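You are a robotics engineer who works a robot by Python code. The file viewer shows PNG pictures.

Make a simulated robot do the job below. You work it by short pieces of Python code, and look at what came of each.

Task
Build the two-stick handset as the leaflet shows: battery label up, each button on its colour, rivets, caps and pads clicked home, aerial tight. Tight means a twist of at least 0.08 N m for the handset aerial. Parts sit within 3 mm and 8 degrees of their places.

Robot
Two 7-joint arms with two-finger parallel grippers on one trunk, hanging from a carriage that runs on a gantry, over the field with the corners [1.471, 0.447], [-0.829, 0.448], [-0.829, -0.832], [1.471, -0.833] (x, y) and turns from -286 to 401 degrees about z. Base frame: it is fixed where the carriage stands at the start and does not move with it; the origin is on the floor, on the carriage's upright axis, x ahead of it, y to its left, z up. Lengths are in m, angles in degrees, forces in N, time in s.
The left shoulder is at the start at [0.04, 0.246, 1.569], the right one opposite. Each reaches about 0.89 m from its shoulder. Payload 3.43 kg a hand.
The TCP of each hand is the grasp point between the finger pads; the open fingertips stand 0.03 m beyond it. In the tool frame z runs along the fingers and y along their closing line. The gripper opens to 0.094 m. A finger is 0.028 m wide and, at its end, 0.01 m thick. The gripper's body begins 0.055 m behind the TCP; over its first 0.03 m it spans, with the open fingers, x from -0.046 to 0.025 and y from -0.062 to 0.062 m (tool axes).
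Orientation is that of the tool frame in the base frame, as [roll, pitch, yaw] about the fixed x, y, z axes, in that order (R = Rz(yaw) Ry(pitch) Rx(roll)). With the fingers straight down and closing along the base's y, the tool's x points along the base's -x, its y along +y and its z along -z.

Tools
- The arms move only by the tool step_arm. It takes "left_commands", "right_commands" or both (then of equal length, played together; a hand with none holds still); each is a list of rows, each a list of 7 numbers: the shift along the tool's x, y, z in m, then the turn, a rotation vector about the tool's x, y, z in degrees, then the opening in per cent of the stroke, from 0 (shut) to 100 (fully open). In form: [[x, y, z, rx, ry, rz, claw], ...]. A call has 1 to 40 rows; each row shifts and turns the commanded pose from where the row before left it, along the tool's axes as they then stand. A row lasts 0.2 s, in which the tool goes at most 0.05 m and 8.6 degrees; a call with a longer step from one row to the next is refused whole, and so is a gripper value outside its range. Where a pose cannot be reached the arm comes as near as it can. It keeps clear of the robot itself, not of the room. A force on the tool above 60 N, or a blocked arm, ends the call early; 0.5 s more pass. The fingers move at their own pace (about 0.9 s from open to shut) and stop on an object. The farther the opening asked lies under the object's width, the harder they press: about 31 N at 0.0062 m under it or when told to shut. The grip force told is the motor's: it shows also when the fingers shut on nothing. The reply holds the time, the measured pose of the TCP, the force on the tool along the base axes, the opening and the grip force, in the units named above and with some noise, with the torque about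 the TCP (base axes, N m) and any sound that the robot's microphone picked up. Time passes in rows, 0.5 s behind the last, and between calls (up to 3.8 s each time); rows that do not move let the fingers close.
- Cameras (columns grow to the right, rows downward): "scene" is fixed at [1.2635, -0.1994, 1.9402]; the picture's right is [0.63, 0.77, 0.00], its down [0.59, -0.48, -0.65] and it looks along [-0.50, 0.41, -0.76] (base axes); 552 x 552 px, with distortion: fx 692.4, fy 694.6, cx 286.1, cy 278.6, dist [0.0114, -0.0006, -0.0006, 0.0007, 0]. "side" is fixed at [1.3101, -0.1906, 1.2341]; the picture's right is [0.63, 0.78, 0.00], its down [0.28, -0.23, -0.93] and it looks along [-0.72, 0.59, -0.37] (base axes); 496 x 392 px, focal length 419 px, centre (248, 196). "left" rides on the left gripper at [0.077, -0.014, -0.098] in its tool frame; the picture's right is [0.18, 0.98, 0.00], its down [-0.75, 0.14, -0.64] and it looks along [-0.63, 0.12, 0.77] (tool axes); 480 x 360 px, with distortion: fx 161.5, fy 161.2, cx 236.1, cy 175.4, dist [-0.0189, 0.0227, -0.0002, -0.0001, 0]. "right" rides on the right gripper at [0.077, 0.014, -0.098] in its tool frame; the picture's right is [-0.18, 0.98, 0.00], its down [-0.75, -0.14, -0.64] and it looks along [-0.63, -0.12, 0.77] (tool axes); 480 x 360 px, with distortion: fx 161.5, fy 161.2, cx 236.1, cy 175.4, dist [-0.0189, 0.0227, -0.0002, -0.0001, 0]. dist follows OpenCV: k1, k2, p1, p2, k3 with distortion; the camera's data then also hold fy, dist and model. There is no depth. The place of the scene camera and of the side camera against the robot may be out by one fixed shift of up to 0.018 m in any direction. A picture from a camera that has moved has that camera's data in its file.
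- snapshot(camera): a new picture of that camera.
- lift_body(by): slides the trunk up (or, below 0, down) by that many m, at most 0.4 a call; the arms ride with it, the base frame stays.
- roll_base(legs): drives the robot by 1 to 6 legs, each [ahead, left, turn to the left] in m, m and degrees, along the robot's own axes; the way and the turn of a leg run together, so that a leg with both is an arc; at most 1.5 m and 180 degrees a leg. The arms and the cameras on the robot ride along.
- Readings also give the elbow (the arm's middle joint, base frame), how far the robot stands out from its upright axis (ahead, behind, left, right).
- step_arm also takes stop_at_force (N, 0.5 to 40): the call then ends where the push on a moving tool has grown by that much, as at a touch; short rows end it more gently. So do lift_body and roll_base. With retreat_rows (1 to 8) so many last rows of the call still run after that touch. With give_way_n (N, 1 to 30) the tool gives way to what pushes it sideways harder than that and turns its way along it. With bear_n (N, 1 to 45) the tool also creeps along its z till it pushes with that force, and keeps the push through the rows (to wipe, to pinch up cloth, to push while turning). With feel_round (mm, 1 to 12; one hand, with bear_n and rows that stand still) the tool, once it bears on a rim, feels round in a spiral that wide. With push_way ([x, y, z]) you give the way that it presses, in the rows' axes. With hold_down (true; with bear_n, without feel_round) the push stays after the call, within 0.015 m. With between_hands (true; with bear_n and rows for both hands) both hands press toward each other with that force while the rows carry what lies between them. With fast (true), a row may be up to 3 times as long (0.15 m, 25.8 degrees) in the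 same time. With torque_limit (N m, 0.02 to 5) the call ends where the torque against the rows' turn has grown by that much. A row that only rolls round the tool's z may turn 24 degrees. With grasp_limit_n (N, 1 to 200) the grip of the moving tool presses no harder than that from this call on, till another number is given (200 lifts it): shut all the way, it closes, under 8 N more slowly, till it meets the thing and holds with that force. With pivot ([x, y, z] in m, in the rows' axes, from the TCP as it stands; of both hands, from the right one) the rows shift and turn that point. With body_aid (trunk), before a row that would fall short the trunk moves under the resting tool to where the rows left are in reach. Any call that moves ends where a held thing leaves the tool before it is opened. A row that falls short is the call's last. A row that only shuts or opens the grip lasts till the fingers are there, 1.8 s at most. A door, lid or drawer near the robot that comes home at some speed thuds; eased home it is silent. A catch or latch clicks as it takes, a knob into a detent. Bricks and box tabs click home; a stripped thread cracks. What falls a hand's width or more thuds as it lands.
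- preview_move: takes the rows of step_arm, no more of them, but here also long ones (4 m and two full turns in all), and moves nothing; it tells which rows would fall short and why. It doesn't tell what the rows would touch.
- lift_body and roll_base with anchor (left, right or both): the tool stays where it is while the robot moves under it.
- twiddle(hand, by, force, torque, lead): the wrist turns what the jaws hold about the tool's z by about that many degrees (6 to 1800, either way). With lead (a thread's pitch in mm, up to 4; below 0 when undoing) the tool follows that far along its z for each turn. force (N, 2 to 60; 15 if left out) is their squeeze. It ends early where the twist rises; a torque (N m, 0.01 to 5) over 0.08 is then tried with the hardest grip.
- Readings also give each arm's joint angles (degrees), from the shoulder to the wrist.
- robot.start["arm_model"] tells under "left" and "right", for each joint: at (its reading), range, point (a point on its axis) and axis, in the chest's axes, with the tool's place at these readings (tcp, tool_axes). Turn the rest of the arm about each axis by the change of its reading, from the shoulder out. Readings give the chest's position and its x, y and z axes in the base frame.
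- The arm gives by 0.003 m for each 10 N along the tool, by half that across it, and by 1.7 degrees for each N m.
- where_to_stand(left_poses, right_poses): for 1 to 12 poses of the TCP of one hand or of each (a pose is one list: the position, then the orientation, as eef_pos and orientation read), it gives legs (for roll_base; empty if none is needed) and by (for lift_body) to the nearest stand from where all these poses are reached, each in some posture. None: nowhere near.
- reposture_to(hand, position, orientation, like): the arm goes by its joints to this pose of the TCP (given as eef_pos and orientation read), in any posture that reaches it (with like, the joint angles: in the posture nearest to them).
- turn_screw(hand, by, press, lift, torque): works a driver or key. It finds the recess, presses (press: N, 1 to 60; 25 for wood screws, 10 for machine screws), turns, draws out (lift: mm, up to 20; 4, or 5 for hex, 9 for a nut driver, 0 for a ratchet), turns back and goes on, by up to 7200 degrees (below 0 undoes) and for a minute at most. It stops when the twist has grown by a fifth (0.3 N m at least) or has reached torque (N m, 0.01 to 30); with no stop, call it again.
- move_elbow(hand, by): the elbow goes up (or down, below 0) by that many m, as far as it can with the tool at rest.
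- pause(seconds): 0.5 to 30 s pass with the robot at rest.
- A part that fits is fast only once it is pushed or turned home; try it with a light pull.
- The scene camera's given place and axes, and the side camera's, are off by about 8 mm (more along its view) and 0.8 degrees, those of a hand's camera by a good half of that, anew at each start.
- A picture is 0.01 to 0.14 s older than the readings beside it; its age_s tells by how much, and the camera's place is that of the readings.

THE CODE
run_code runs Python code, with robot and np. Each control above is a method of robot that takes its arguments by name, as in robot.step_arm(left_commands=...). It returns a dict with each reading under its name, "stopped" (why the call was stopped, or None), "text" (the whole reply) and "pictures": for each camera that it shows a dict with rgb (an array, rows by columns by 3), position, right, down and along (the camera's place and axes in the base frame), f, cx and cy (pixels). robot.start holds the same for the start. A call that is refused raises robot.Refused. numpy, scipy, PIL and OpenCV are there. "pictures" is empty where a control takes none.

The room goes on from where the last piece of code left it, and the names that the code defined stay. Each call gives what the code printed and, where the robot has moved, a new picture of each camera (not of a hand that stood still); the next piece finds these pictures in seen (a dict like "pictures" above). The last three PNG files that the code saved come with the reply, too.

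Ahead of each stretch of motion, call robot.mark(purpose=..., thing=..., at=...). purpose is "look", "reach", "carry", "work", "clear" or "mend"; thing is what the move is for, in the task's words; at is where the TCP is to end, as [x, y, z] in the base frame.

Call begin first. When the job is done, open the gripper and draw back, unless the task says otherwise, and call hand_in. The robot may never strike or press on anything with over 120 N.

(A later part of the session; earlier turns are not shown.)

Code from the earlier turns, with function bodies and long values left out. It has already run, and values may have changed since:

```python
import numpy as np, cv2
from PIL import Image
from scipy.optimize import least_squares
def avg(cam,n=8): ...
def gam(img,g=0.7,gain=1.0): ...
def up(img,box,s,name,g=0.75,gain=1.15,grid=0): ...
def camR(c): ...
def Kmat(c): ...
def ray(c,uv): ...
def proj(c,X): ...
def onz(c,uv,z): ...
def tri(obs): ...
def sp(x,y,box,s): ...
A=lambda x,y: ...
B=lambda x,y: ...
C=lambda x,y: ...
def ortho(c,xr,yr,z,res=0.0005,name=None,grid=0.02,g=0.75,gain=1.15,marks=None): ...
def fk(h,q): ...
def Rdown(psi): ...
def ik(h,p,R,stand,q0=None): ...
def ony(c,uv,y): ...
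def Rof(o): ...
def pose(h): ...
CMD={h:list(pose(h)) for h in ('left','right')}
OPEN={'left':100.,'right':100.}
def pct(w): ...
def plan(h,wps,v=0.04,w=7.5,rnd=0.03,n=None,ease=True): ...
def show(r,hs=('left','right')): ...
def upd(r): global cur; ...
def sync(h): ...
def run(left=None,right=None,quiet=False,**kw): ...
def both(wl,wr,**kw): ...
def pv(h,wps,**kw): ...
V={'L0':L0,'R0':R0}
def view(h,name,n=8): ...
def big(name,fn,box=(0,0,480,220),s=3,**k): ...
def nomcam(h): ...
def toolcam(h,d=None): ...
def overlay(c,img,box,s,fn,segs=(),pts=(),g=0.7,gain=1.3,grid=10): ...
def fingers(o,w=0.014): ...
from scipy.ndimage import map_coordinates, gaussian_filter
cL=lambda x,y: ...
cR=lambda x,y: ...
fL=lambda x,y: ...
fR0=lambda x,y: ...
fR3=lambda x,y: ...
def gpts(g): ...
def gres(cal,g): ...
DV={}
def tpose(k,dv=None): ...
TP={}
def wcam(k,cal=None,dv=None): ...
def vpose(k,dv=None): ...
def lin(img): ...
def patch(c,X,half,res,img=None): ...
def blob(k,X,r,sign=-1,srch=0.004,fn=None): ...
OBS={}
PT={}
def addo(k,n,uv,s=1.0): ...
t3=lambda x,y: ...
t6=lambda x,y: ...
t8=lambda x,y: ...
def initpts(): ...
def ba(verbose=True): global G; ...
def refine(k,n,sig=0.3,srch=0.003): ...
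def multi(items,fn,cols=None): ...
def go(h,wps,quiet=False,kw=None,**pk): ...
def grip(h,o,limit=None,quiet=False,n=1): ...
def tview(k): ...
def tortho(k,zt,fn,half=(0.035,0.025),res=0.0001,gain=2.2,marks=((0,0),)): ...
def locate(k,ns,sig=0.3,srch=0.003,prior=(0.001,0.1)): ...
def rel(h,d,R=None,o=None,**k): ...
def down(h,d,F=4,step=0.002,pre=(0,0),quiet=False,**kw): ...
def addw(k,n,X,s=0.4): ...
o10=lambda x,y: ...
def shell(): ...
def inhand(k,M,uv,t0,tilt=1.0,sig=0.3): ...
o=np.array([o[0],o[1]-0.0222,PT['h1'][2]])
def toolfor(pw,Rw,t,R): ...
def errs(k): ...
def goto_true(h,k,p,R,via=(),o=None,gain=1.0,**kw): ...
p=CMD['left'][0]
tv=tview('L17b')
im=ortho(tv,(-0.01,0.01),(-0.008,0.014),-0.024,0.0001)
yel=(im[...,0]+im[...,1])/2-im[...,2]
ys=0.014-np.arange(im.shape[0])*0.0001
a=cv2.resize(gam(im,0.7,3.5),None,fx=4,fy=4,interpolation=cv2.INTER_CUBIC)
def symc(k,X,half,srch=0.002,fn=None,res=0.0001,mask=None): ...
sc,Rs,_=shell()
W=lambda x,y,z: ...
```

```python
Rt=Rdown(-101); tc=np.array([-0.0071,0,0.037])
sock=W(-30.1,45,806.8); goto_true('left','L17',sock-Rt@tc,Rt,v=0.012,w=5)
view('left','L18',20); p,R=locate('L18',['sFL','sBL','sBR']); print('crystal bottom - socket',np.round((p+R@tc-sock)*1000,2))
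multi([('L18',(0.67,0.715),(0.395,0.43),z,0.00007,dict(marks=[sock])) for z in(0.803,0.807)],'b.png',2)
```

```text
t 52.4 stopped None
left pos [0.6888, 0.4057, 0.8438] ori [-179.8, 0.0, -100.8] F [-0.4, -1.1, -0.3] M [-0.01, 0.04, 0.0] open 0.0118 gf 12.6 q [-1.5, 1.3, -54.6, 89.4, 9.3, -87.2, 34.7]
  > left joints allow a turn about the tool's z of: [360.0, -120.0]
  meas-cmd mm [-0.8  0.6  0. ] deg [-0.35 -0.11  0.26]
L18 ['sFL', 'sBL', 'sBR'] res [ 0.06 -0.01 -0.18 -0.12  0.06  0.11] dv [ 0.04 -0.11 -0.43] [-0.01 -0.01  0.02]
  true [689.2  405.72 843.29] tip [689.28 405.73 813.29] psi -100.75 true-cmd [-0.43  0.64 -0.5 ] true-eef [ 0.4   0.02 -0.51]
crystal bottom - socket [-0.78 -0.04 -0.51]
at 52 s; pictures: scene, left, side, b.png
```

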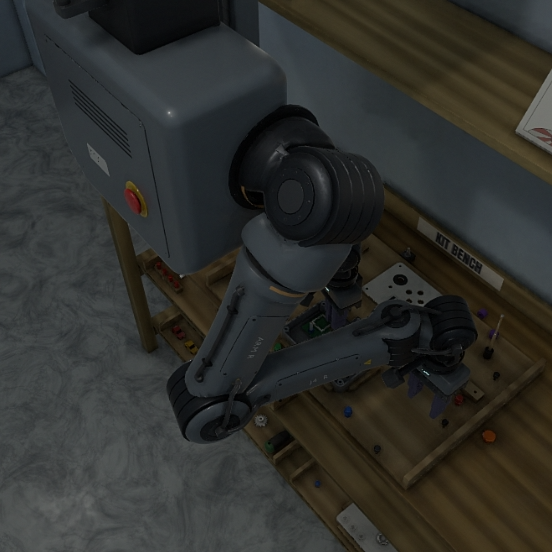

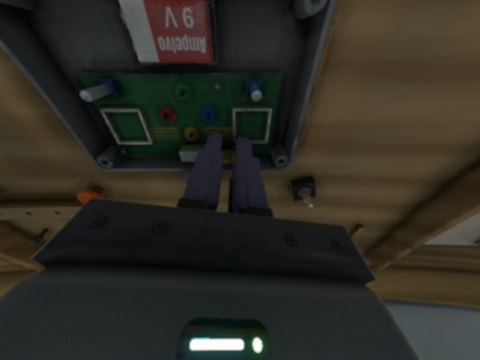

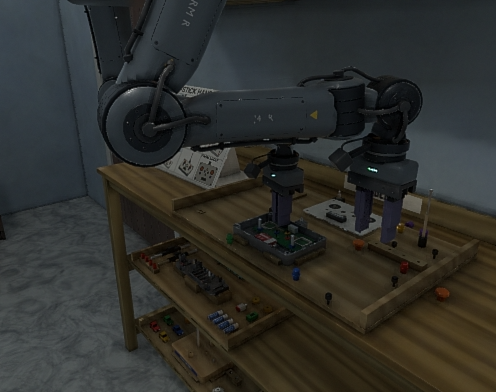

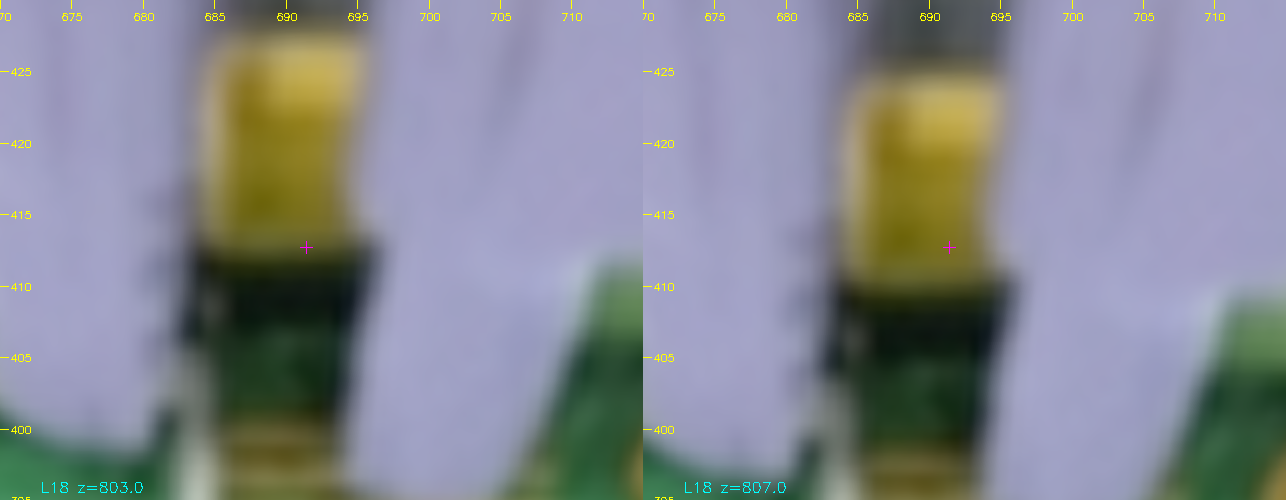

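```python
down('left',0.009,F=3,step=0.001,pre=(0.0008,0.0001))
view('left','L19',20); p,R=locate('L19',['sFL','sBL','sBR']); print('crystal bottom',np.round((p+R@tc-W(-30.1,45,800.5))*1000,2))
multi([('L19',(0.67,0.715),(0.395,0.43),z,0.00007,dict(marks=[sock])) for z in(0.803,0.8135)],'b.png',2)
tortho('L19',0.024,'a.png',half=(0.02,0.02),res=0.00005,gain=3)
```

```text
t 54.4 stopped stopped in row 7 (left hand): the force on the tool changed by as much as was asked; the commanded pose now lies on the row's line, as far along as the tool got
left pos [0.6901, 0.405, 0.8385] ori [-179.8, 0.0, -100.7] F [-0.3, 0.4, 0.0] M [-0.02, 0.0, 0.03] open 0.0118 gf 12.2 q [-1.5, 1.1, -54.5, 88.7, 9.4, -86.6, 34.8]
  > left joints allow a turn about the tool's z of: [360.0, -110.0]
  > stopped in row 7 (left hand): the force on the tool changed by as much as was asked; the commanded pose now lies on the row's line, as far along as the tool got
  meas-cmd mm [0. 0. 0.] deg [0. 0. 0.]
L19 ['sFL', 'sBL', 'sBR'] res [ 0.04 -0.06 -0.22  0.04  0.11  0.17] dv [0.04 0.46 0.86] [-0.01 -0.    0.05]
  true [689.84 405.41 839.14] tip [689.94 405.43 809.14] psi -100.65 true-cmd [-0.26  0.41  0.64] true-eef [-0.26  0.41  0.64]
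crystal bottom [-0.13 -0.33  1.65]
at 54 s; pictures: scene, left, side, b.png, a.png
```

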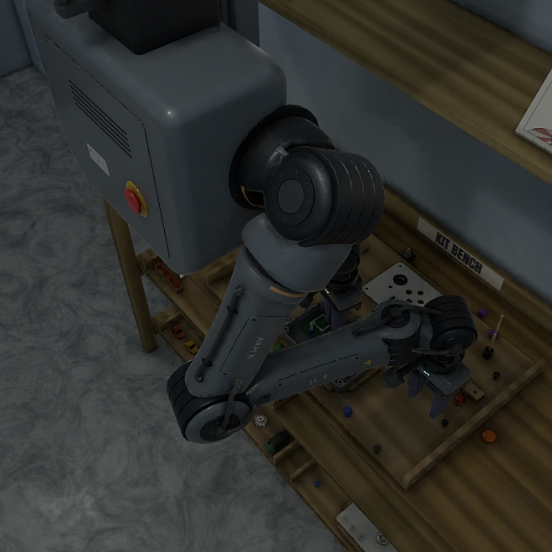

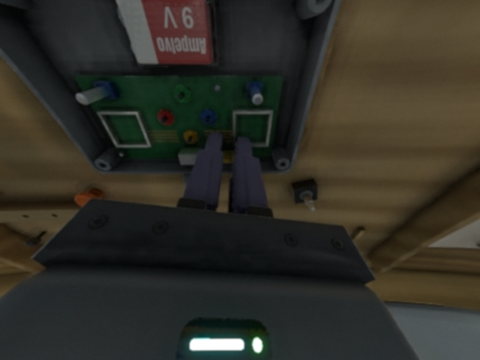

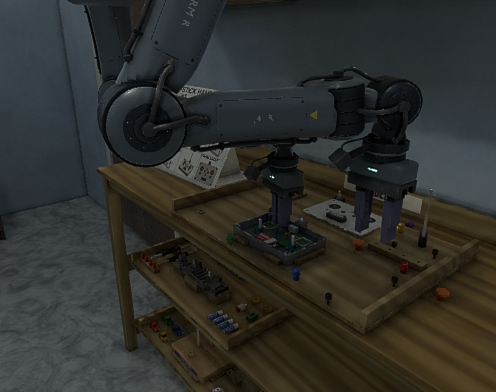

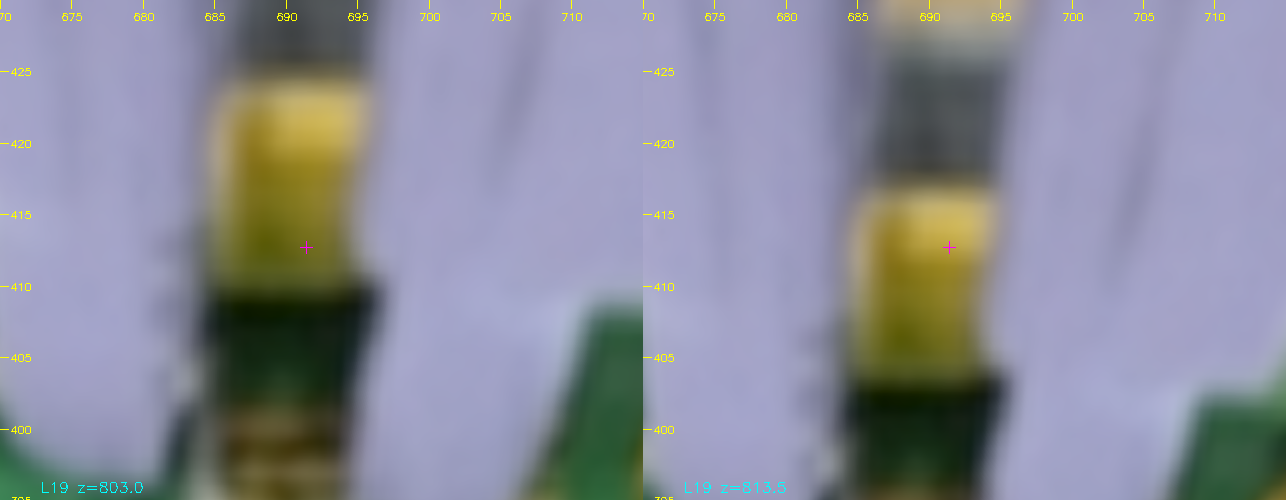

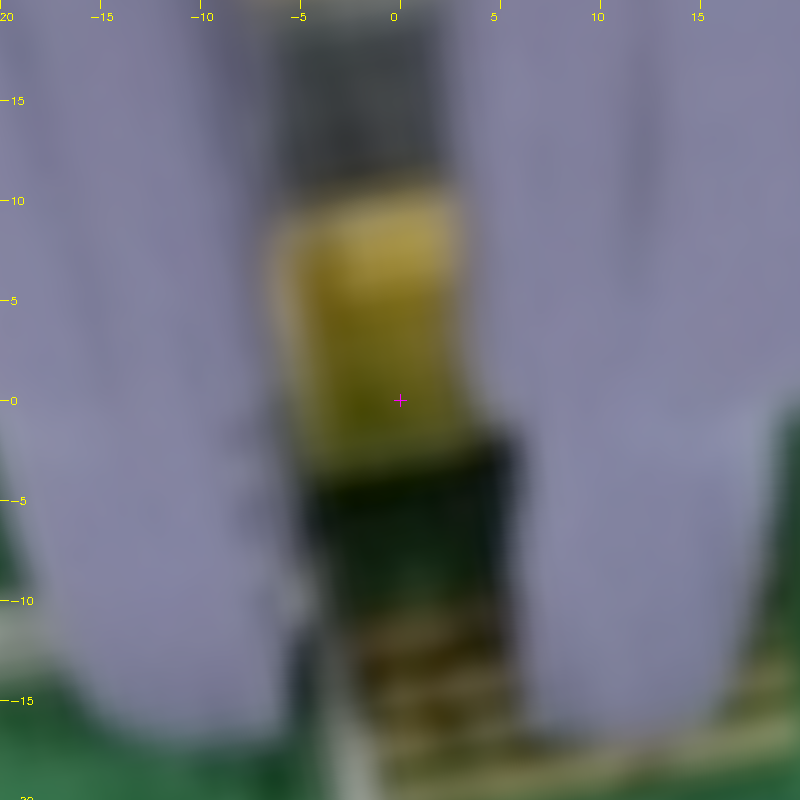

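```python
def wrows(h,ds,o=None):
    R=CMD[h][1]; return [[float(x) for x in R.T@np.array(d,float)]+[0,0,0,OPEN[h] if o is None else o] for d in ds]
robot.mark(purpose='work',thing='crystal',at=[0.690,0.4063,0.8372])
run(left=wrows('left',[(0.0001,0.0005,0.0008),(0,0.0006,0),(0,0,0)]+[(0,0,-0.001)]*6),stop_at_force=3)
view('left','L20',20); p,R=locate('L20',['sFL','sBL','sBR']); print('crystal bottom',np.round((p+R@tc-W(-30.1,45,800.5))*1000,2))
multi([('L20',(0.67,0.715),(0.395,0.43),z,0.00007,dict(marks=[sock])) for z in(0.803,0.8135)],'b.png',2)
tortho('L20',0.024,'a.png',half=(0.02,0.02),res=0.00005,gain=3)
```

```text
t 56.0 stopped stopped in row 6 (left hand): the force on the tool changed by as much as was asked; the commanded pose now lies on the row's line, as far along as the tool got
left pos [0.69, 0.4065, 0.8392] ori [-179.8, 0.0, -100.7] F [0.4, -0.4, -0.5] M [0.0, 0.0, 0.01] open 0.0118 gf 12.7 q [-1.5, 1.0, -54.4, 88.5, 9.3, -86.5, 34.7]
  > left joints allow a turn about the tool's z of: [360.0, -110.0]
  > stopped in row 6 (left hand): the force on the tool changed by as much as was asked; the commanded pose now lies on the row's line, as far along as the tool got
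  meas-cmd mm [0. 0. 0.] deg [0. 0. 0.]
L20 ['sFL', 'sBL', 'sBR'] res [ 0.06 -0.12 -0.47 -0.02  0.24  0.35] dv [ 0.23 -0.12  0.55] [-0.02 -0.01  0.11]
  true [690.04 406.3  839.3 ] tip [690.12 406.32 809.3 ] psi -100.57 true-cmd [ 0.04 -0.2   0.1 ] true-eef [ 0.04 -0.2   0.1 ]
crystal bottom [0.04 0.56 1.81]
at 56 s; pictures: scene, side, b.png, a.png
```

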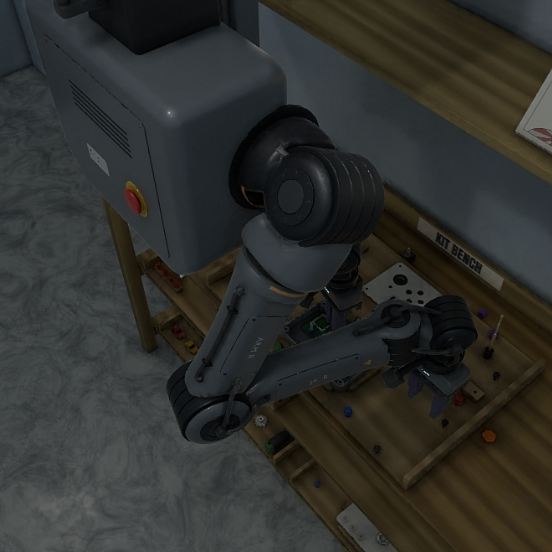

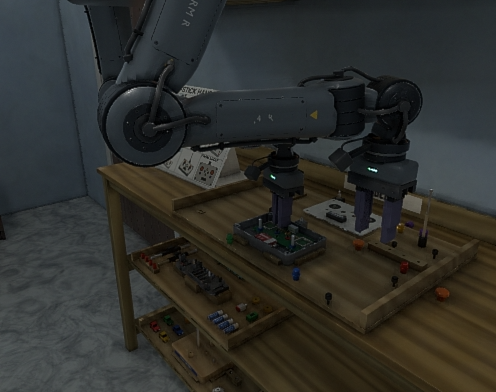

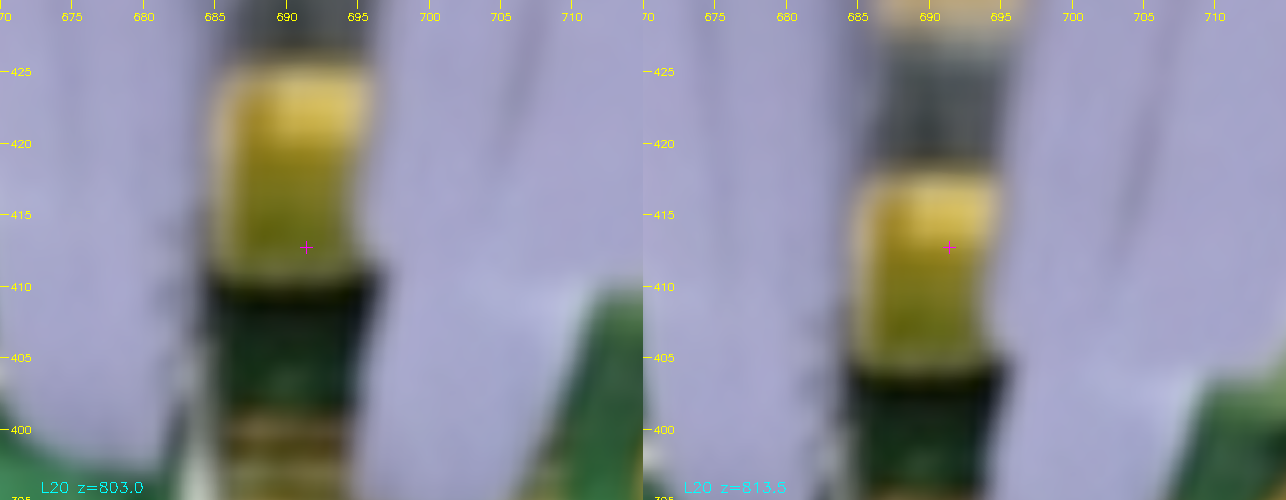

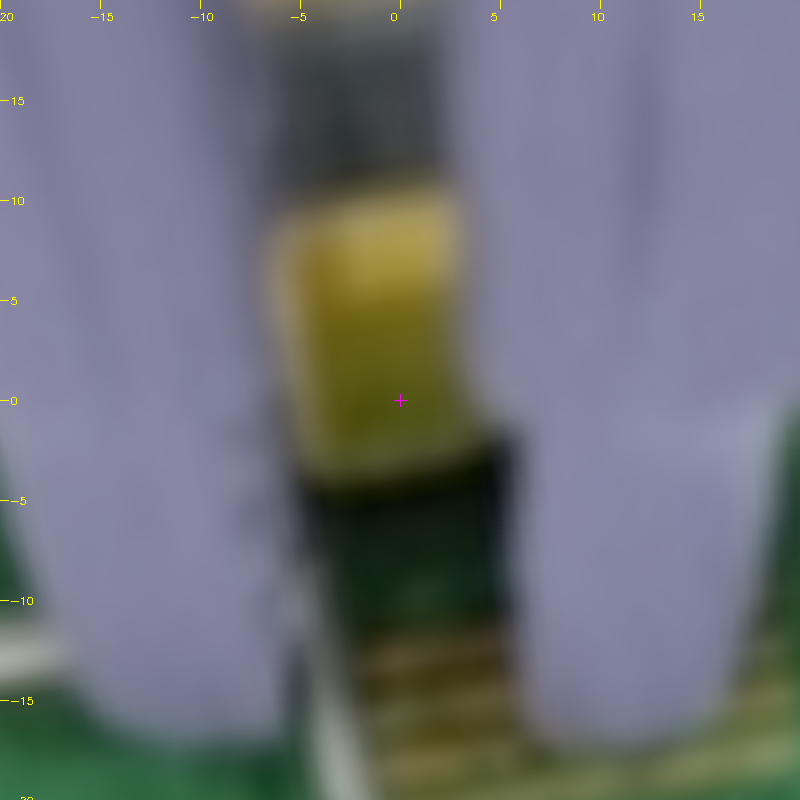

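```python
import matplotlib
```

```text
Traceback (most recent call last):
  File "code41", line 2, in <module>
    import matplotlib
ModuleNotFoundError: No module named 'matplotlib'
at 56 s; pictures: none, as the robot has not moved
```

```python
yy=np.arange(-0.012,0.0121,0.0005)
prof={}
for k in('L17b','L18','L19','L20'):
    tv=tview(k); L_=lin(V[k]['rgb']); out=[]
    for y in yy:
        xs=np.arange(-0.002,0.0021,0.0005); uv=proj(tv,np.stack([xs-0.15*y,y+xs*0.2,np.full(len(xs),-0.024)],1))
        out.append(np.mean(map_coordinates(L_[...,0]+L_[...,1],[uv[:,1],uv[:,0]],order=3)))
    out=np.array(out); prof[k]=out/out[(yy>-0.0005)&(yy<0.003)].mean()
for i,y in enumerate(yy): print('%.1f'%(y*1000),*['%.2f'%prof[k][i] for k in prof])
view('right','R6',24); up(V['R6']['rgb'],(400,90,480,160),12,'c.png',gain=3)
```

```text
-12.0 0.07 0.07 0.31 0.31
-11.5 0.07 0.07 0.35 0.17
-11.0 0.07 0.06 0.30 0.10
-10.5 0.06 0.05 0.21 0.09
-10.0 0.05 0.05 0.12 0.10
-9.5 0.04 0.06 0.09 0.09
-9.0 0.02 0.06 0.07 0.07
-8.5 0.01 0.06 0.05 0.05
-8.0 0.01 0.04 0.04 0.04
-7.5 0.03 0.02 0.03 0.03
-7.0 0.08 0.01 0.02 0.03
-6.5 0.14 0.01 0.02 0.02
-6.0 0.20 0.01 0.02 0.02
-5.5 0.22 0.01 0.01 0.01
-5.0 0.20 0.01 0.01 0.01
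-4.5 0.20 0.02 0.01 0.00
-4.0 0.25 0.04 0.01 0.03
-3.5 0.41 0.15 0.08 0.20
-3.0 0.63 0.33 0.20 0.48
-2.5 0.83 0.53 0.37 0.69
-2.0 0.94 0.68 0.53 0.78
-1.5 0.96 0.75 0.61 0.78
-1.0 0.93 0.77 0.65 0.75
-0.5 0.91 0.79 0.70 0.75
0.0 0.93 0.83 0.77 0.80
0.5 0.97 0.90 0.87 0.88
1.0 1.01 0.99 0.98 0.99
1.5 1.04 1.08 1.11 1.10
2.0 1.06 1.17 1.23 1.20
2.5 1.08 1.24 1.34 1.28
3.0 1.06 1.27 1.41 1.36
3.5 0.99 1.27 1.45 1.45
4.0 0.91 1.26 1.51 1.60
4.5 0.87 1.31 1.65 1.88
5.0 0.91 1.48 1.93 2.35
5.5 1.09 1.80 2.41 3.04
6.0 1.32 2.16 2.94 3.74
6.5 1.51 2.46 3.39 4.30
7.0 1.66 2.68 3.73 4.71
7.5 1.79 2.83 3.96 4.97
8.0 1.98 2.89 4.05 5.05
8.5 2.29 2.81 3.93 4.85
9.0 2.66 2.49 3.48 4.24
9.5 2.94 1.86 2.57 3.10
10.0 3.11 1.13 1.50 1.80
10.5 3.16 0.61 0.75 0.89
11.0 3.15 0.36 0.42 0.48
11.5 3.12 0.28 0.31 0.33
12.0 3.11 0.26 0.28 0.29
at 56 s; pictures: c.png
```

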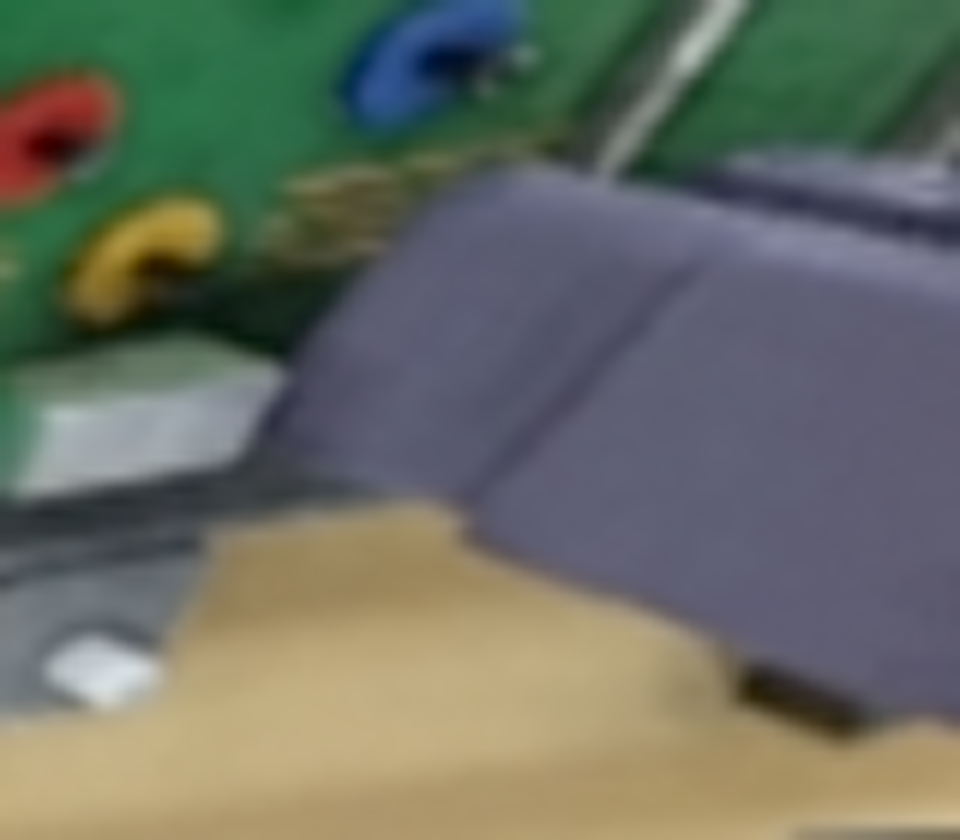

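```python
r=run(left=wrows('left',[(-0.0005,-0.0002,-0.0001)]+[(-0.0005,0,0)]*5+[(0,0,0)]*2),stop_at_force=3)
view('left','L21',20); p,R=locate('L21',['sFL','sBL','sBR']); print('crystal bottom',np.round((p+R@tc-W(-30.1,45,800.5))*1000,2))
multi([('L21',(0.67,0.715),(0.395,0.43),z,0.00007,dict(marks=[sock])) for z in(0.803,)],'b.png',2)
```

```text
t 57.8 stopped None
left pos [0.6862, 0.4055, 0.8381] ori [-179.8, 0.0, -100.7] F [-0.4, 1.0, 1.3] M [0.04, -0.01, 0.02] open 0.0118 gf 13.4 q [-1.7, 1.4, -54.2, 89.0, 9.2, -86.6, 34.5]
  > left joints allow a turn about the tool's z of: [360.0, -110.0]
  meas-cmd mm [-0.8 -0.8 -1. ] deg [0. 0. 0.]
L21 ['sFL', 'sBL', 'sBR'] res [ 0.09 -0.07 -0.4  -0.04  0.12  0.21] dv [ 0.4  -0.38  0.54] [-0.02 -0.01  0.04]
  true [686.98 406.   839.15] tip [687.06 406.04 809.15] psi -100.58 true-cmd [-0.02 -0.3   0.05] true-eef [0.78 0.5  1.05]
crystal bottom [-3.02  0.28  1.67]
at 58 s; pictures: scene, left, side, b.png
```

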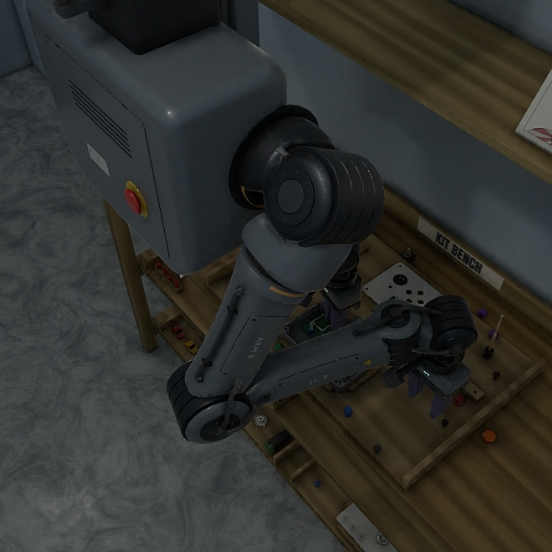

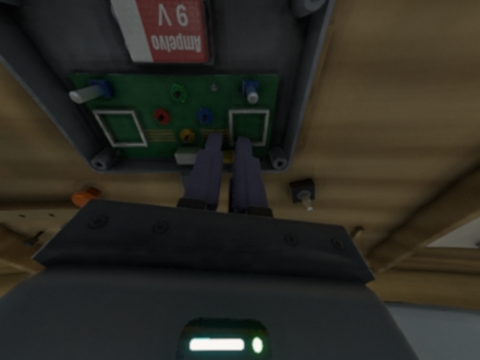

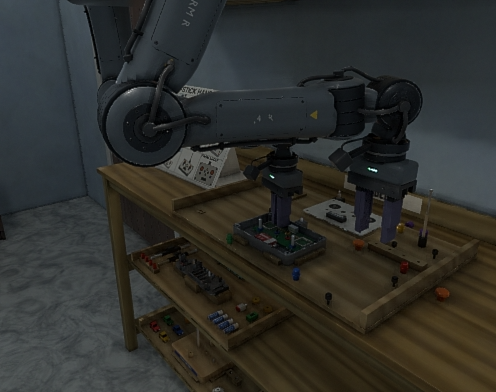

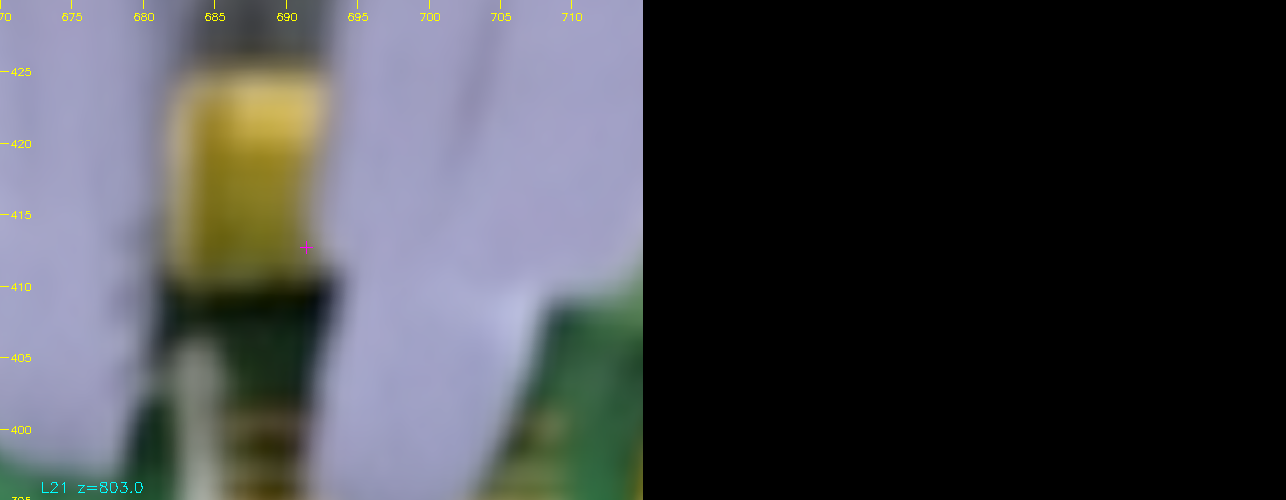

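```python
def edge1(tv,img,x,y0,y1,zt,slope=-0.0):
    yy=np.arange(y0,y1,0.00005); uv=proj(tv,np.stack([x+slope*(yy-yy.mean()),yy,np.full(len(yy),-zt)],1))
    v=map_coordinates(img,[uv[:,1],uv[:,0]],order=3); g=np.gradient(v); g=g*np.sign(v[-1]-v[0]); g=np.clip(g,0,None)**2
    return (g*yy).sum()/g.sum()
for k in('L16','L17b','L18','L19','L20','L21'):
    tv=tview(k); L_=lin(V[k]['rgb']); I=L_[...,0]+L_[...,1]-(2*L_[...,2] if k=='L17b' else 0)
    xs=np.arange(-0.003,0.00301,0.0005); b=[edge1(tv,I,x,-0.0055+0.2*x,-0.0012+0.2*x,0.024,-0.1) for x in xs]
    xs2=np.arange(-0.0025,0.0016,0.0005); t=[edge1(tv,I,x,0.0078+0.2*x,0.012+0.2*x,0.024,-0.1) for x in xs2]
    pb=np.polyfit(xs,b,1); pt_=np.polyfit(xs2,t,1)
    print(k,'bottom',round(np.degrees(np.arctan(pb[0])),1),round(pb[1]*1000,2),'top',round(np.degrees(np.arctan(pt_[0])),1),round(pt_[1]*1000,2))
c=wcam('L10'); im=ortho(c,(0.488,0.515),(0.600,0.622),0.8023,0.0001); 
g=im[...,1]; print('x profile',[(round(488+j*0.1,1),int(g[90:130,j].mean())) for j in range(20,260,5)])
print('y profile',[(round(622-i*0.1,1),int(g[i,100:170].mean()),int(im[i,100:170,0].mean())) for i in range(20,200,5)])
Image.fromarray(cv2.resize(gam(im,0.8,4.5),None,fx=4,fy=4,interpolation=cv2.INTER_CUBIC)).save('a.png')
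multi([(k,(0.465,0.50),(0.308,0.336),0.7915,0.00007) for k in('L6','L15')],'b.png',2)
print(o)
```

```text
L16 bottom 4.1 -2.43 top -2.2 9.58
L17b bottom 13.8 -3.02 top 10.4 8.74
L18 bottom 14.0 -2.91 top 8.0 9.88
L19 bottom 12.7 -2.69 top 7.2 9.86
L20 bottom 11.6 -3.2 top 6.9 9.83
L21 bottom 18.6 -2.77 top 7.4 9.84
x profile [(490.0, 24), (490.5, 24), (491.0, 23), (491.5, 22), (492.0, 21), (492.5, 19), (493.0, 16), (493.5, 14), (494.0, 11), (494.5, 10), (495.0, 10), (495.5, 11), (496.0, 12), (496.5, 13), (497.0, 13), (497.5, 13), (498.0, 13), (498.5, 13), (499.0, 13), (499.5, 13), (500.0, 13), (500.5, 13), (501.0, 13), (501.5, 13), (502.0, 13), (502.5, 13), (503.0, 12), (503.5, 12), (504.0, 13), (504.5, 13), (505.0, 13), (505.5, 13), (506.0, 13), (506.5, 14), (507.0, 14), (507.5, 14), (508.0, 14), (508.5, 14), (509.0, 15), (509.5, 17), (510.0, 19), (510.5, 20), (511.0, 22), (511.5, 23), (512.0, 23), (512.5, 24), (513.0, 24), (513.5, 25)]
y profile [(620.0, 19, 22), (619.5, 19, 21), (619.0, 18, 20), (618.5, 17, 19), (618.0, 16, 18), (617.5, 15, 16), (617.0, 14, 14), (616.5, 14, 13), (616.0, 14, 13), (615.5, 14, 12), (615.0, 15, 12), (614.5, 14, 11), (614.0, 13, 9), (613.5, 11, 6), (613.0, 10, 4), (612.5, 10, 3), (612.0, 11, 3), (611.5, 12, 3), (611.0, 14, 3), (610.5, 14, 3), (610.0, 15, 3), (609.5, 15, 4), (609.0, 15, 4), (608.5, 14, 5), (608.0, 14, 5), (607.5, 13, 4), (607.0, 12, 4), (606.5, 11, 3), (606.0, 12, 3), (605.5, 14, 3), (605.0, 17, 4), (604.5, 19, 5), (604.0, 21, 5), (603.5, 23, 5), (603.0, 24, 5), (602.5, 24, 5)]
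[0.53133915 0.56527571 0.80051969]
at 58 s; pictures: a.png, b.png
```

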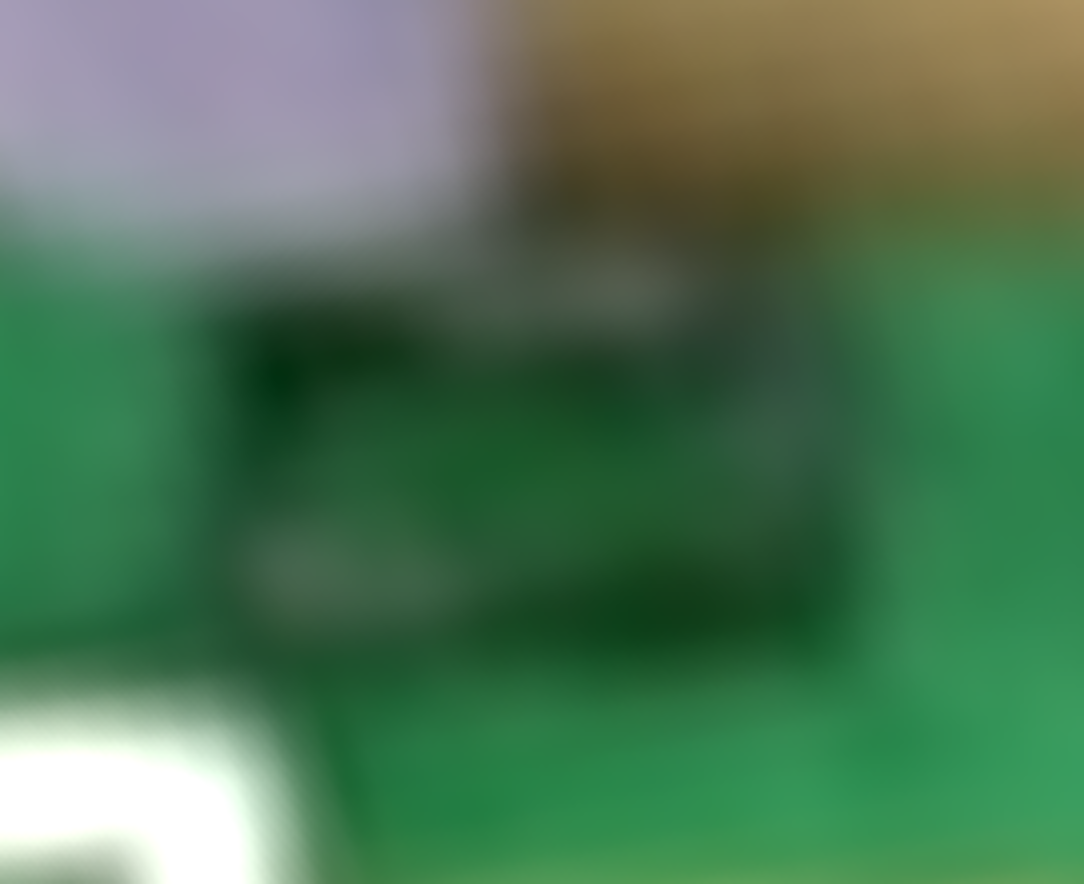

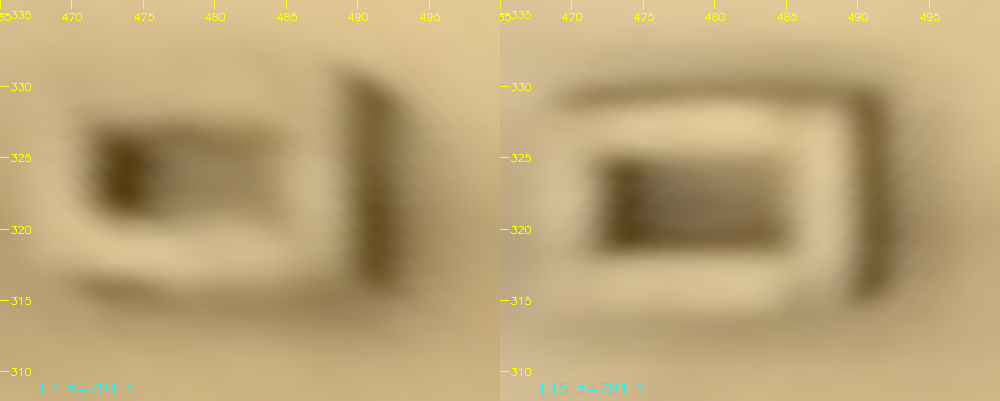

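```python
robot.mark(purpose='mend',thing='crystal',at=[0.690,0.406,0.8372])
tc=np.array([-0.0076,0,0.0375]); Rt=Rdown(-103.4); sock=W(-30.0,45.55,802.6)
e,E=errs('L21'); p1=sock-Rt@tc-e; R1=E.T@Rt
rows=plan('left',[(p1,R1,None)],n=3)
rows+=[[0,0,0,0,0,0,0]]+[[float(x) for x in R1.T@np.array([0,0,-0.001])]+[0,0,0,0]]*6
run(left=rows,stop_at_force=3)
view('left','L22',20); p,R=locate('L22',['sFL','sBL','sBR']); print('crystal bottom',np.round((p+R@tc-W(-30,45.55,800.5))*1000,2))
multi([('L22',(0.67,0.715),(0.395,0.43),z,0.00007,dict(marks=[sock])) for z in(0.803,)],'b.png',2)
```

```text
t 59.7 stopped stopped in row 7 (left hand): the force on the tool changed by as much as was asked; the commanded pose now lies on the row's line, as far along as the tool got
left pos [0.6891, 0.4051, 0.8386] ori [180.0, -0.2, -103.8] F [-0.4, -0.2, 0.1] M [0.01, 0.0, 0.0] open 0.0118 gf 13.6 q [-1.3, 0.9, -54.2, 88.4, 7.9, -87.0, 32.9]
  > left joints allow a turn about the tool's z of: [360.0, -110.0]
  > stopped in row 7 (left hand): the force on the tool changed by as much as was asked; the commanded pose now lies on the row's line, as far along as the tool got
  meas-cmd mm [0. 0. 0.] deg [0. 0. 0.]
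L22 ['sFL', 'sBL', 'sBR'] res [ 0.05 -0.3  -1.56  0.37  0.71  0.32] dv [-0.15 -0.91  2.1 ] [-0.04  0.05  0.19]
  true [689.43 404.91 840.46] tip [689.34 404.79 810.46] psi -103.53 true-cmd [ 0.33 -0.19  1.86] true-eef [ 0.33 -0.19  1.86]
crystal bottom [-0.41 -1.14  2.43]
at 60 s; pictures: scene, left, side, b.png
```

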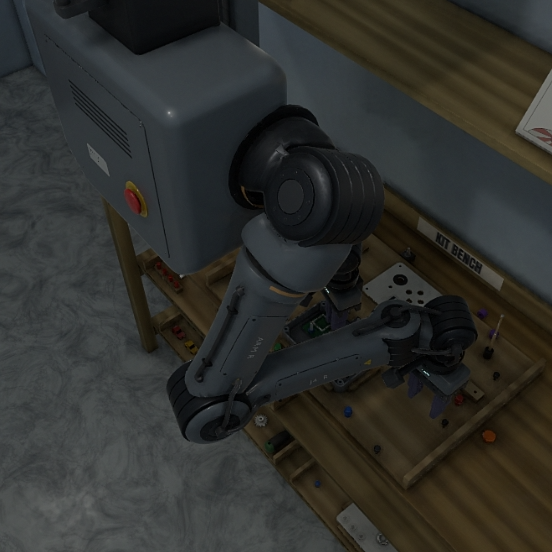

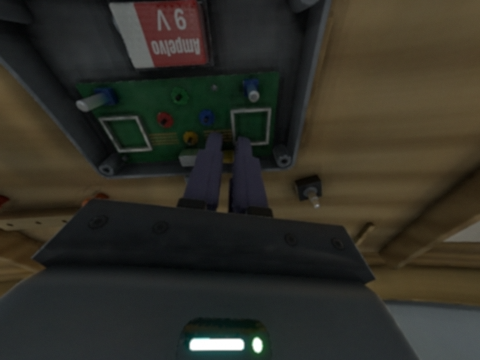

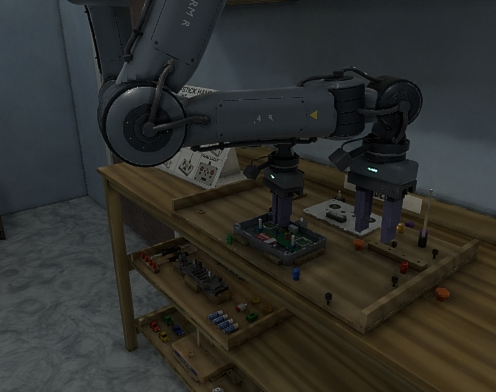

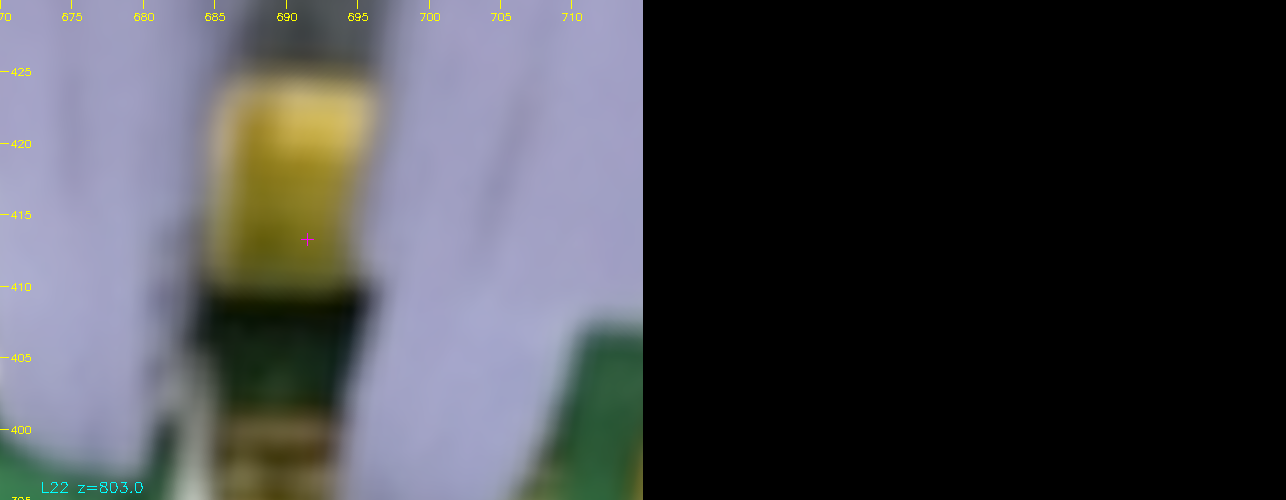

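```python
sq=lambda x,y:(np.abs(x)<0.0175)&(np.abs(y)<0.0175)
def fsym(k,n,half,mask=None,sig=0.2,srch=0.003,qmin=0.5):
    Y,q=symc(k,PT[n],half,srch=srch,mask=mask)
    if q>qmin and np.abs(Y-PT[n]).max()<srch*0.9: addw(k,n,Y,sig); return True
    OBS.pop((k,n),None); return False
PT['bfL']=W(-52.3,22.2,802.8); PT['bfR']=W(52.2,22.1,802.8); PT['bsL']=W(-52.3,-8,826.4); PT['bsR']=W(52.2,-8,826.4)
DET={n:(lambda k,n=n:fsym(k,n,0.018,sq,0.15)) for n in('bfL','bfR')}
def brightblob(k,n,r,sig=0.3,srch=0.003):
    uv,Y,q=blob(k,PT[n],r,+1,srch=srch,fn=lambda im:np.sqrt(im.mean(2)))
    if np.linalg.norm(Y-PT[n])<srch*0.9: addo(k,n,uv,sig); return True
    return False
DET.update({n:(lambda k,n=n:brightblob(k,n,0.0032,0.4)) for n in('bsL','bsR')})
def solve(k,ok,prior=(0.001,0.08),pr=True):
    sg=np.array([OBS[(k,n)][1] for n in ok])[:,None]
    def f(e): return np.r_[((proj(wcam(k,None,e),[PT[n] for n in ok])-np.array([OBS[(k,n)][0] for n in ok]))/sg).ravel(),e/np.array([prior[0]]*3+[np.radians(prior[1])]*3)]
    s=least_squares(f,np.zeros(6),x_scale=0.001,loss='cauchy',f_scale=2); DV[k]=s.x; p,R=vpose(k)
    if pr:
        print(k,dict(zip(ok,np.round(s.fun[:-6].reshape(-1,2)*sg,2).tolist())),'dv',np.round(s.x[:3]*1000,2),np.round(np.degrees(s.x[3:]),2))
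        print('  true',np.round(p*1000,2),'tip',np.round((p+R[:,2]*0.03)*1000,2),'psi',round(np.degrees(np.arctan2(R[1,0],R[0,0])),2),'true-cmd',np.round((p-V[k]['cmd'][0])*1000,2))
    return p,R
def locate(k,ns,pr=True):
    DV[k]=np.zeros(6)
    ok=[n for n in ns if (DET[n](k) if n in DET else refine(k,n,0.4))]
    return solve(k,ok,pr=pr)
BN2=['bfL','bfR','bsL','bsR','sFL','sBL','sBR']
for k in('L17','L18','L19','L20','L21','L22'):
    p,R=locate(k,BN2); print('   crystal bottom',np.round((p+R@tc-W(-30,45.55,800.5))*1000,2))
multi([(k,(0.675,0.71),(0.395,0.43),0.8025,0.00008,dict(marks=[W(-30,45.55,802)],gain=4,g=0.55)) for k in('L17','L18','L19','L20','L21','L22')],'b.png',3)
```

```text
L17 {'bfL': [0.01, -0.13], 'bfR': [0.03, -0.03], 'bsL': [0.16, 0.82], 'bsR': [-0.4, 0.94], 'sFL': [-0.01, 0.01], 'sBL': [0.07, -0.31], 'sBR': [-0.18, 0.16]} dv [0.71 0.04 0.87] [-0.03 -0.04  0.05]
  true [691.93 406.75 858.03] tip [691.88 406.57 828.03] psi -89.73 true-cmd [0.43 0.75 0.03]
   crystal bottom [ 0.32  0.83 19.98]
L18 {'bfL': [-0.11, 0.13], 'bfR': [0.23, -0.19], 'bsL': [-0.13, 1.11], 'bsR': [-0.25, 0.81], 'sFL': [0.15, -0.49], 'sBL': [-0.12, -0.34], 'sBR': [-0.05, 0.02]} dv [ 0.12  0.06 -0.38] [-0.04  0.06  0.02]
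  true [689.28 405.89 843.34] tip [689.33 405.89 813.34] psi -100.75 true-cmd [-0.35  0.81 -0.45]
   crystal bottom [-0.75  0.06  5.34]
L19 {'bfR': [0.17, -0.38], 'bsL': [0.77, 1.39], 'bsR': [-0.27, 0.49], 'sFL': [-0.32, -0.27], 'sBL': [-0.4, 0.29], 'sBR': [-0.43, 0.55]} dv [-0.22  0.44  0.45] [-0.01  0.01  0.  ]
  true [689.58 405.39 838.73] tip [689.67 405.41 808.74] psi -100.69 true-cmd [-0.52  0.39  0.23]
   crystal bottom [-0.4  -0.41  0.74]
L20 {'bfL': [0.04, 0.05], 'bfR': [0.23, -0.48], 'bsL': [0.44, 0.74], 'bsR': [-0.4, 0.91], 'sFL': [-0.48, -1.39], 'sBL': [-0.75, -0.16], 'sBR': [-0.45, 0.43]} dv [-0.14  0.15  0.29] [-0.02  0.    0.04]
  true [689.67 406.56 839.04] tip [689.74 406.59 809.04] psi -100.65 true-cmd [-0.33  0.06 -0.16]
   crystal bottom [-0.34  0.77  1.05]
L21 {'bfR': [0.2, -0.17], 'bsL': [0.22, 1.49], 'bsR': [-0.2, 0.82], 'sFL': [-0.21, -0.4], 'sBL': [-0.62, 0.16], 'sBR': [-0.53, 0.48]} dv [ 0.13 -0.35  0.15] [-0.02  0.01  0.03]
  true [686.7  406.04 838.77] tip [686.78 406.08 808.77] psi -100.59 true-cmd [-0.3  -0.26 -0.33]
   crystal bottom [-3.31  0.26  0.78]
L22 {'bfL': [-0.09, -0.14], 'bfR': [0.18, -0.07], 'bsL': [-0.09, 1.72], 'bsR': [-0.13, 0.95], 'sFL': [1.54, -4.32], 'sBL': [-0.85, 0.46], 'sBR': [-0.28, 0.84]} dv [-0.02 -0.15  0.68] [-0.04  0.01  0.02]
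  true [689.55 405.67 839.05] tip [689.48 405.55 809.05] psi -103.69 true-cmd [0.45 0.57 0.45]
   crystal bottom [-0.24 -0.39  1.02]
at 60 s; pictures: b.png
```

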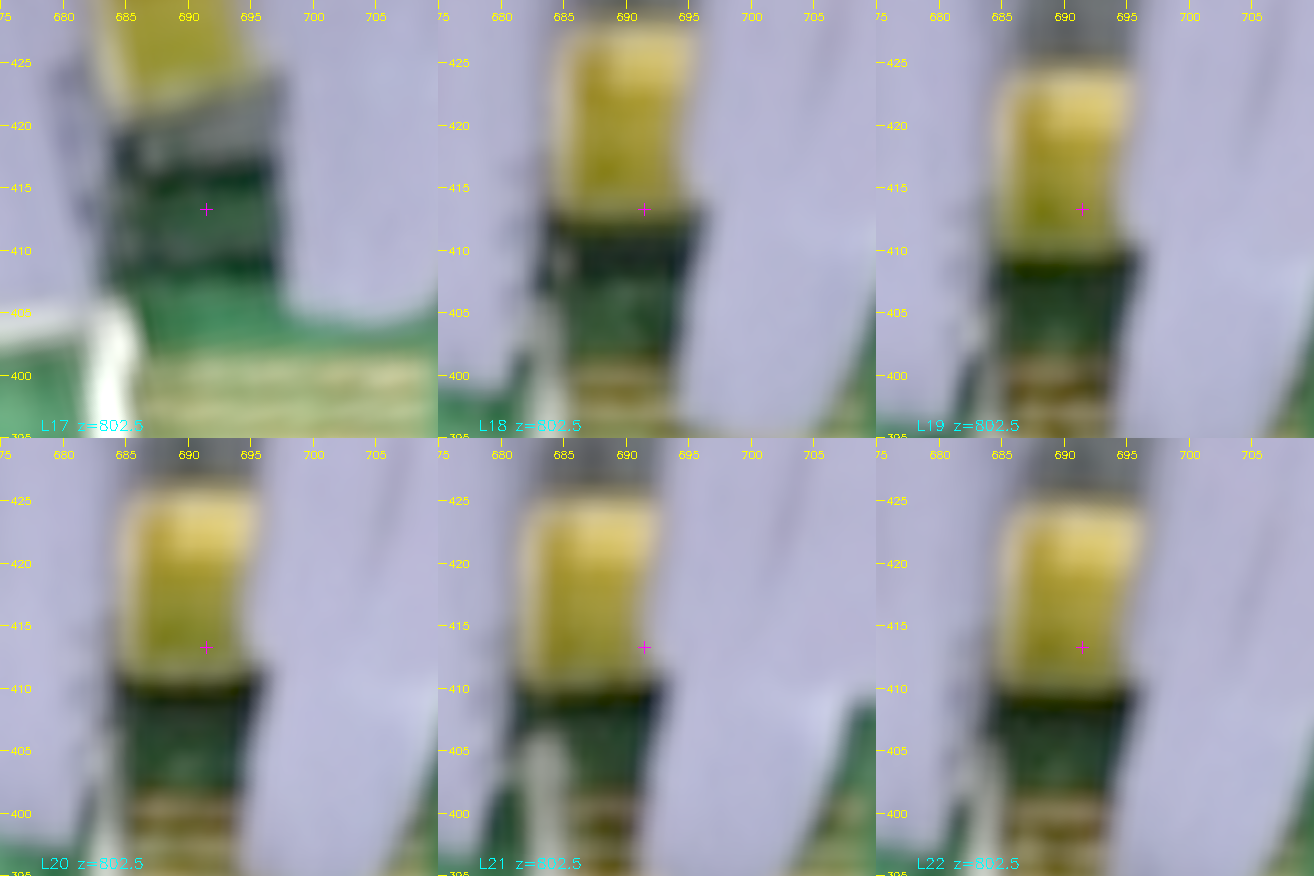

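```python
def sweep(k1,k2,xr,yr,zs,hp=0.004,res=0.0005):
    out=[]
    for z in zs:
        a=[np.log(ortho(wcam(k),xr,yr,z,res).mean(2)+3) for k in(k1,k2)]
        a=[gaussian_filter(x,(1.5,6))-gaussian_filter(x,(hp/res,10)) for x in a]; a=[x[8:-8,4:-4]-x[8:-8,4:-4].mean() for x in a]
        out.append((a[0]*a[1]).sum()/np.sqrt((a[0]**2).sum()*(a[1]**2).sum()))
    out=np.array(out); i=out.argmax(); return round(zs[i]*1000,1),round(out[i],2)
zs=np.arange(0.780,0.798,0.0005)
for a,b in(('L6','L12'),('L7','L14'),('L7','L17'),('L6','L17'),('L8','L13'),('L12','S0'),('L14','S0'),('L16','S0'),('L6','L16')):
    print(a,b,sweep(a,b,(0.51,0.56),(0.335,0.41),zs),sweep(a,b,(0.54,0.60),(0.335,0.405),zs),sweep(a,b,(0.835,0.90),(0.335,0.44),zs))
multi([(k,(0.575,0.63),(0.445,0.50),z,0.00016) for z in(0.788,0.791) for k in('L15','L16','L17','S0')],'c.png',4)
```

```text
code47:5: RuntimeWarning: invalid value encountered in log
  a=[np.log(ortho(wcam(k),xr,yr,z,res).mean(2)+3) for k in(k1,k2)]
L6 L12 (np.float64(790.5), np.float32(0.96)) (np.float64(790.5), np.float32(0.95)) (np.float64(780.0), np.float32(nan))
L7 L14 (np.float64(780.0), np.float32(nan)) (np.float64(787.0), np.float32(nan)) (np.float64(780.0), np.float32(nan))
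L7 L17 (np.float64(790.5), np.float32(0.97)) (np.float64(790.5), np.float32(0.97)) (np.float64(780.0), np.float32(nan))
L6 L17 (np.float64(791.0), np.float32(0.97)) (np.float64(791.0), np.float32(0.95)) (np.float64(780.0), np.float32(nan))
L8 L13 (np.float64(780.0), np.float32(nan)) (np.float64(797.0), np.float32(nan)) (np.float64(780.0), np.float32(nan))
L12 S0 (np.float64(789.0), np.float32(0.95)) (np.float64(789.5), np.float32(0.94)) (np.float64(780.0), np.float32(nan))
L14 S0 (np.float64(780.0), np.float32(nan)) (np.float64(787.0), np.float32(nan)) (np.float64(780.0), np.float32(nan))
code47:7: RuntimeWarning: invalid value encountered in scalar divide
  out.append((a[0]*a[1]).sum()/np.sqrt((a[0]**2).sum()*(a[1]**2).sum()))
L16 S0 (np.float64(790.0), np.float32(0.87)) (np.float64(790.5), np.float32(0.79)) (np.float64(780.0), np.float32(nan))
L6 L16 (np.float64(791.0), np.float32(0.87)) (np.float64(791.0), np.float32(0.79)) (np.float64(780.0), np.float32(nan))
at 60 s; pictures: c.png
```

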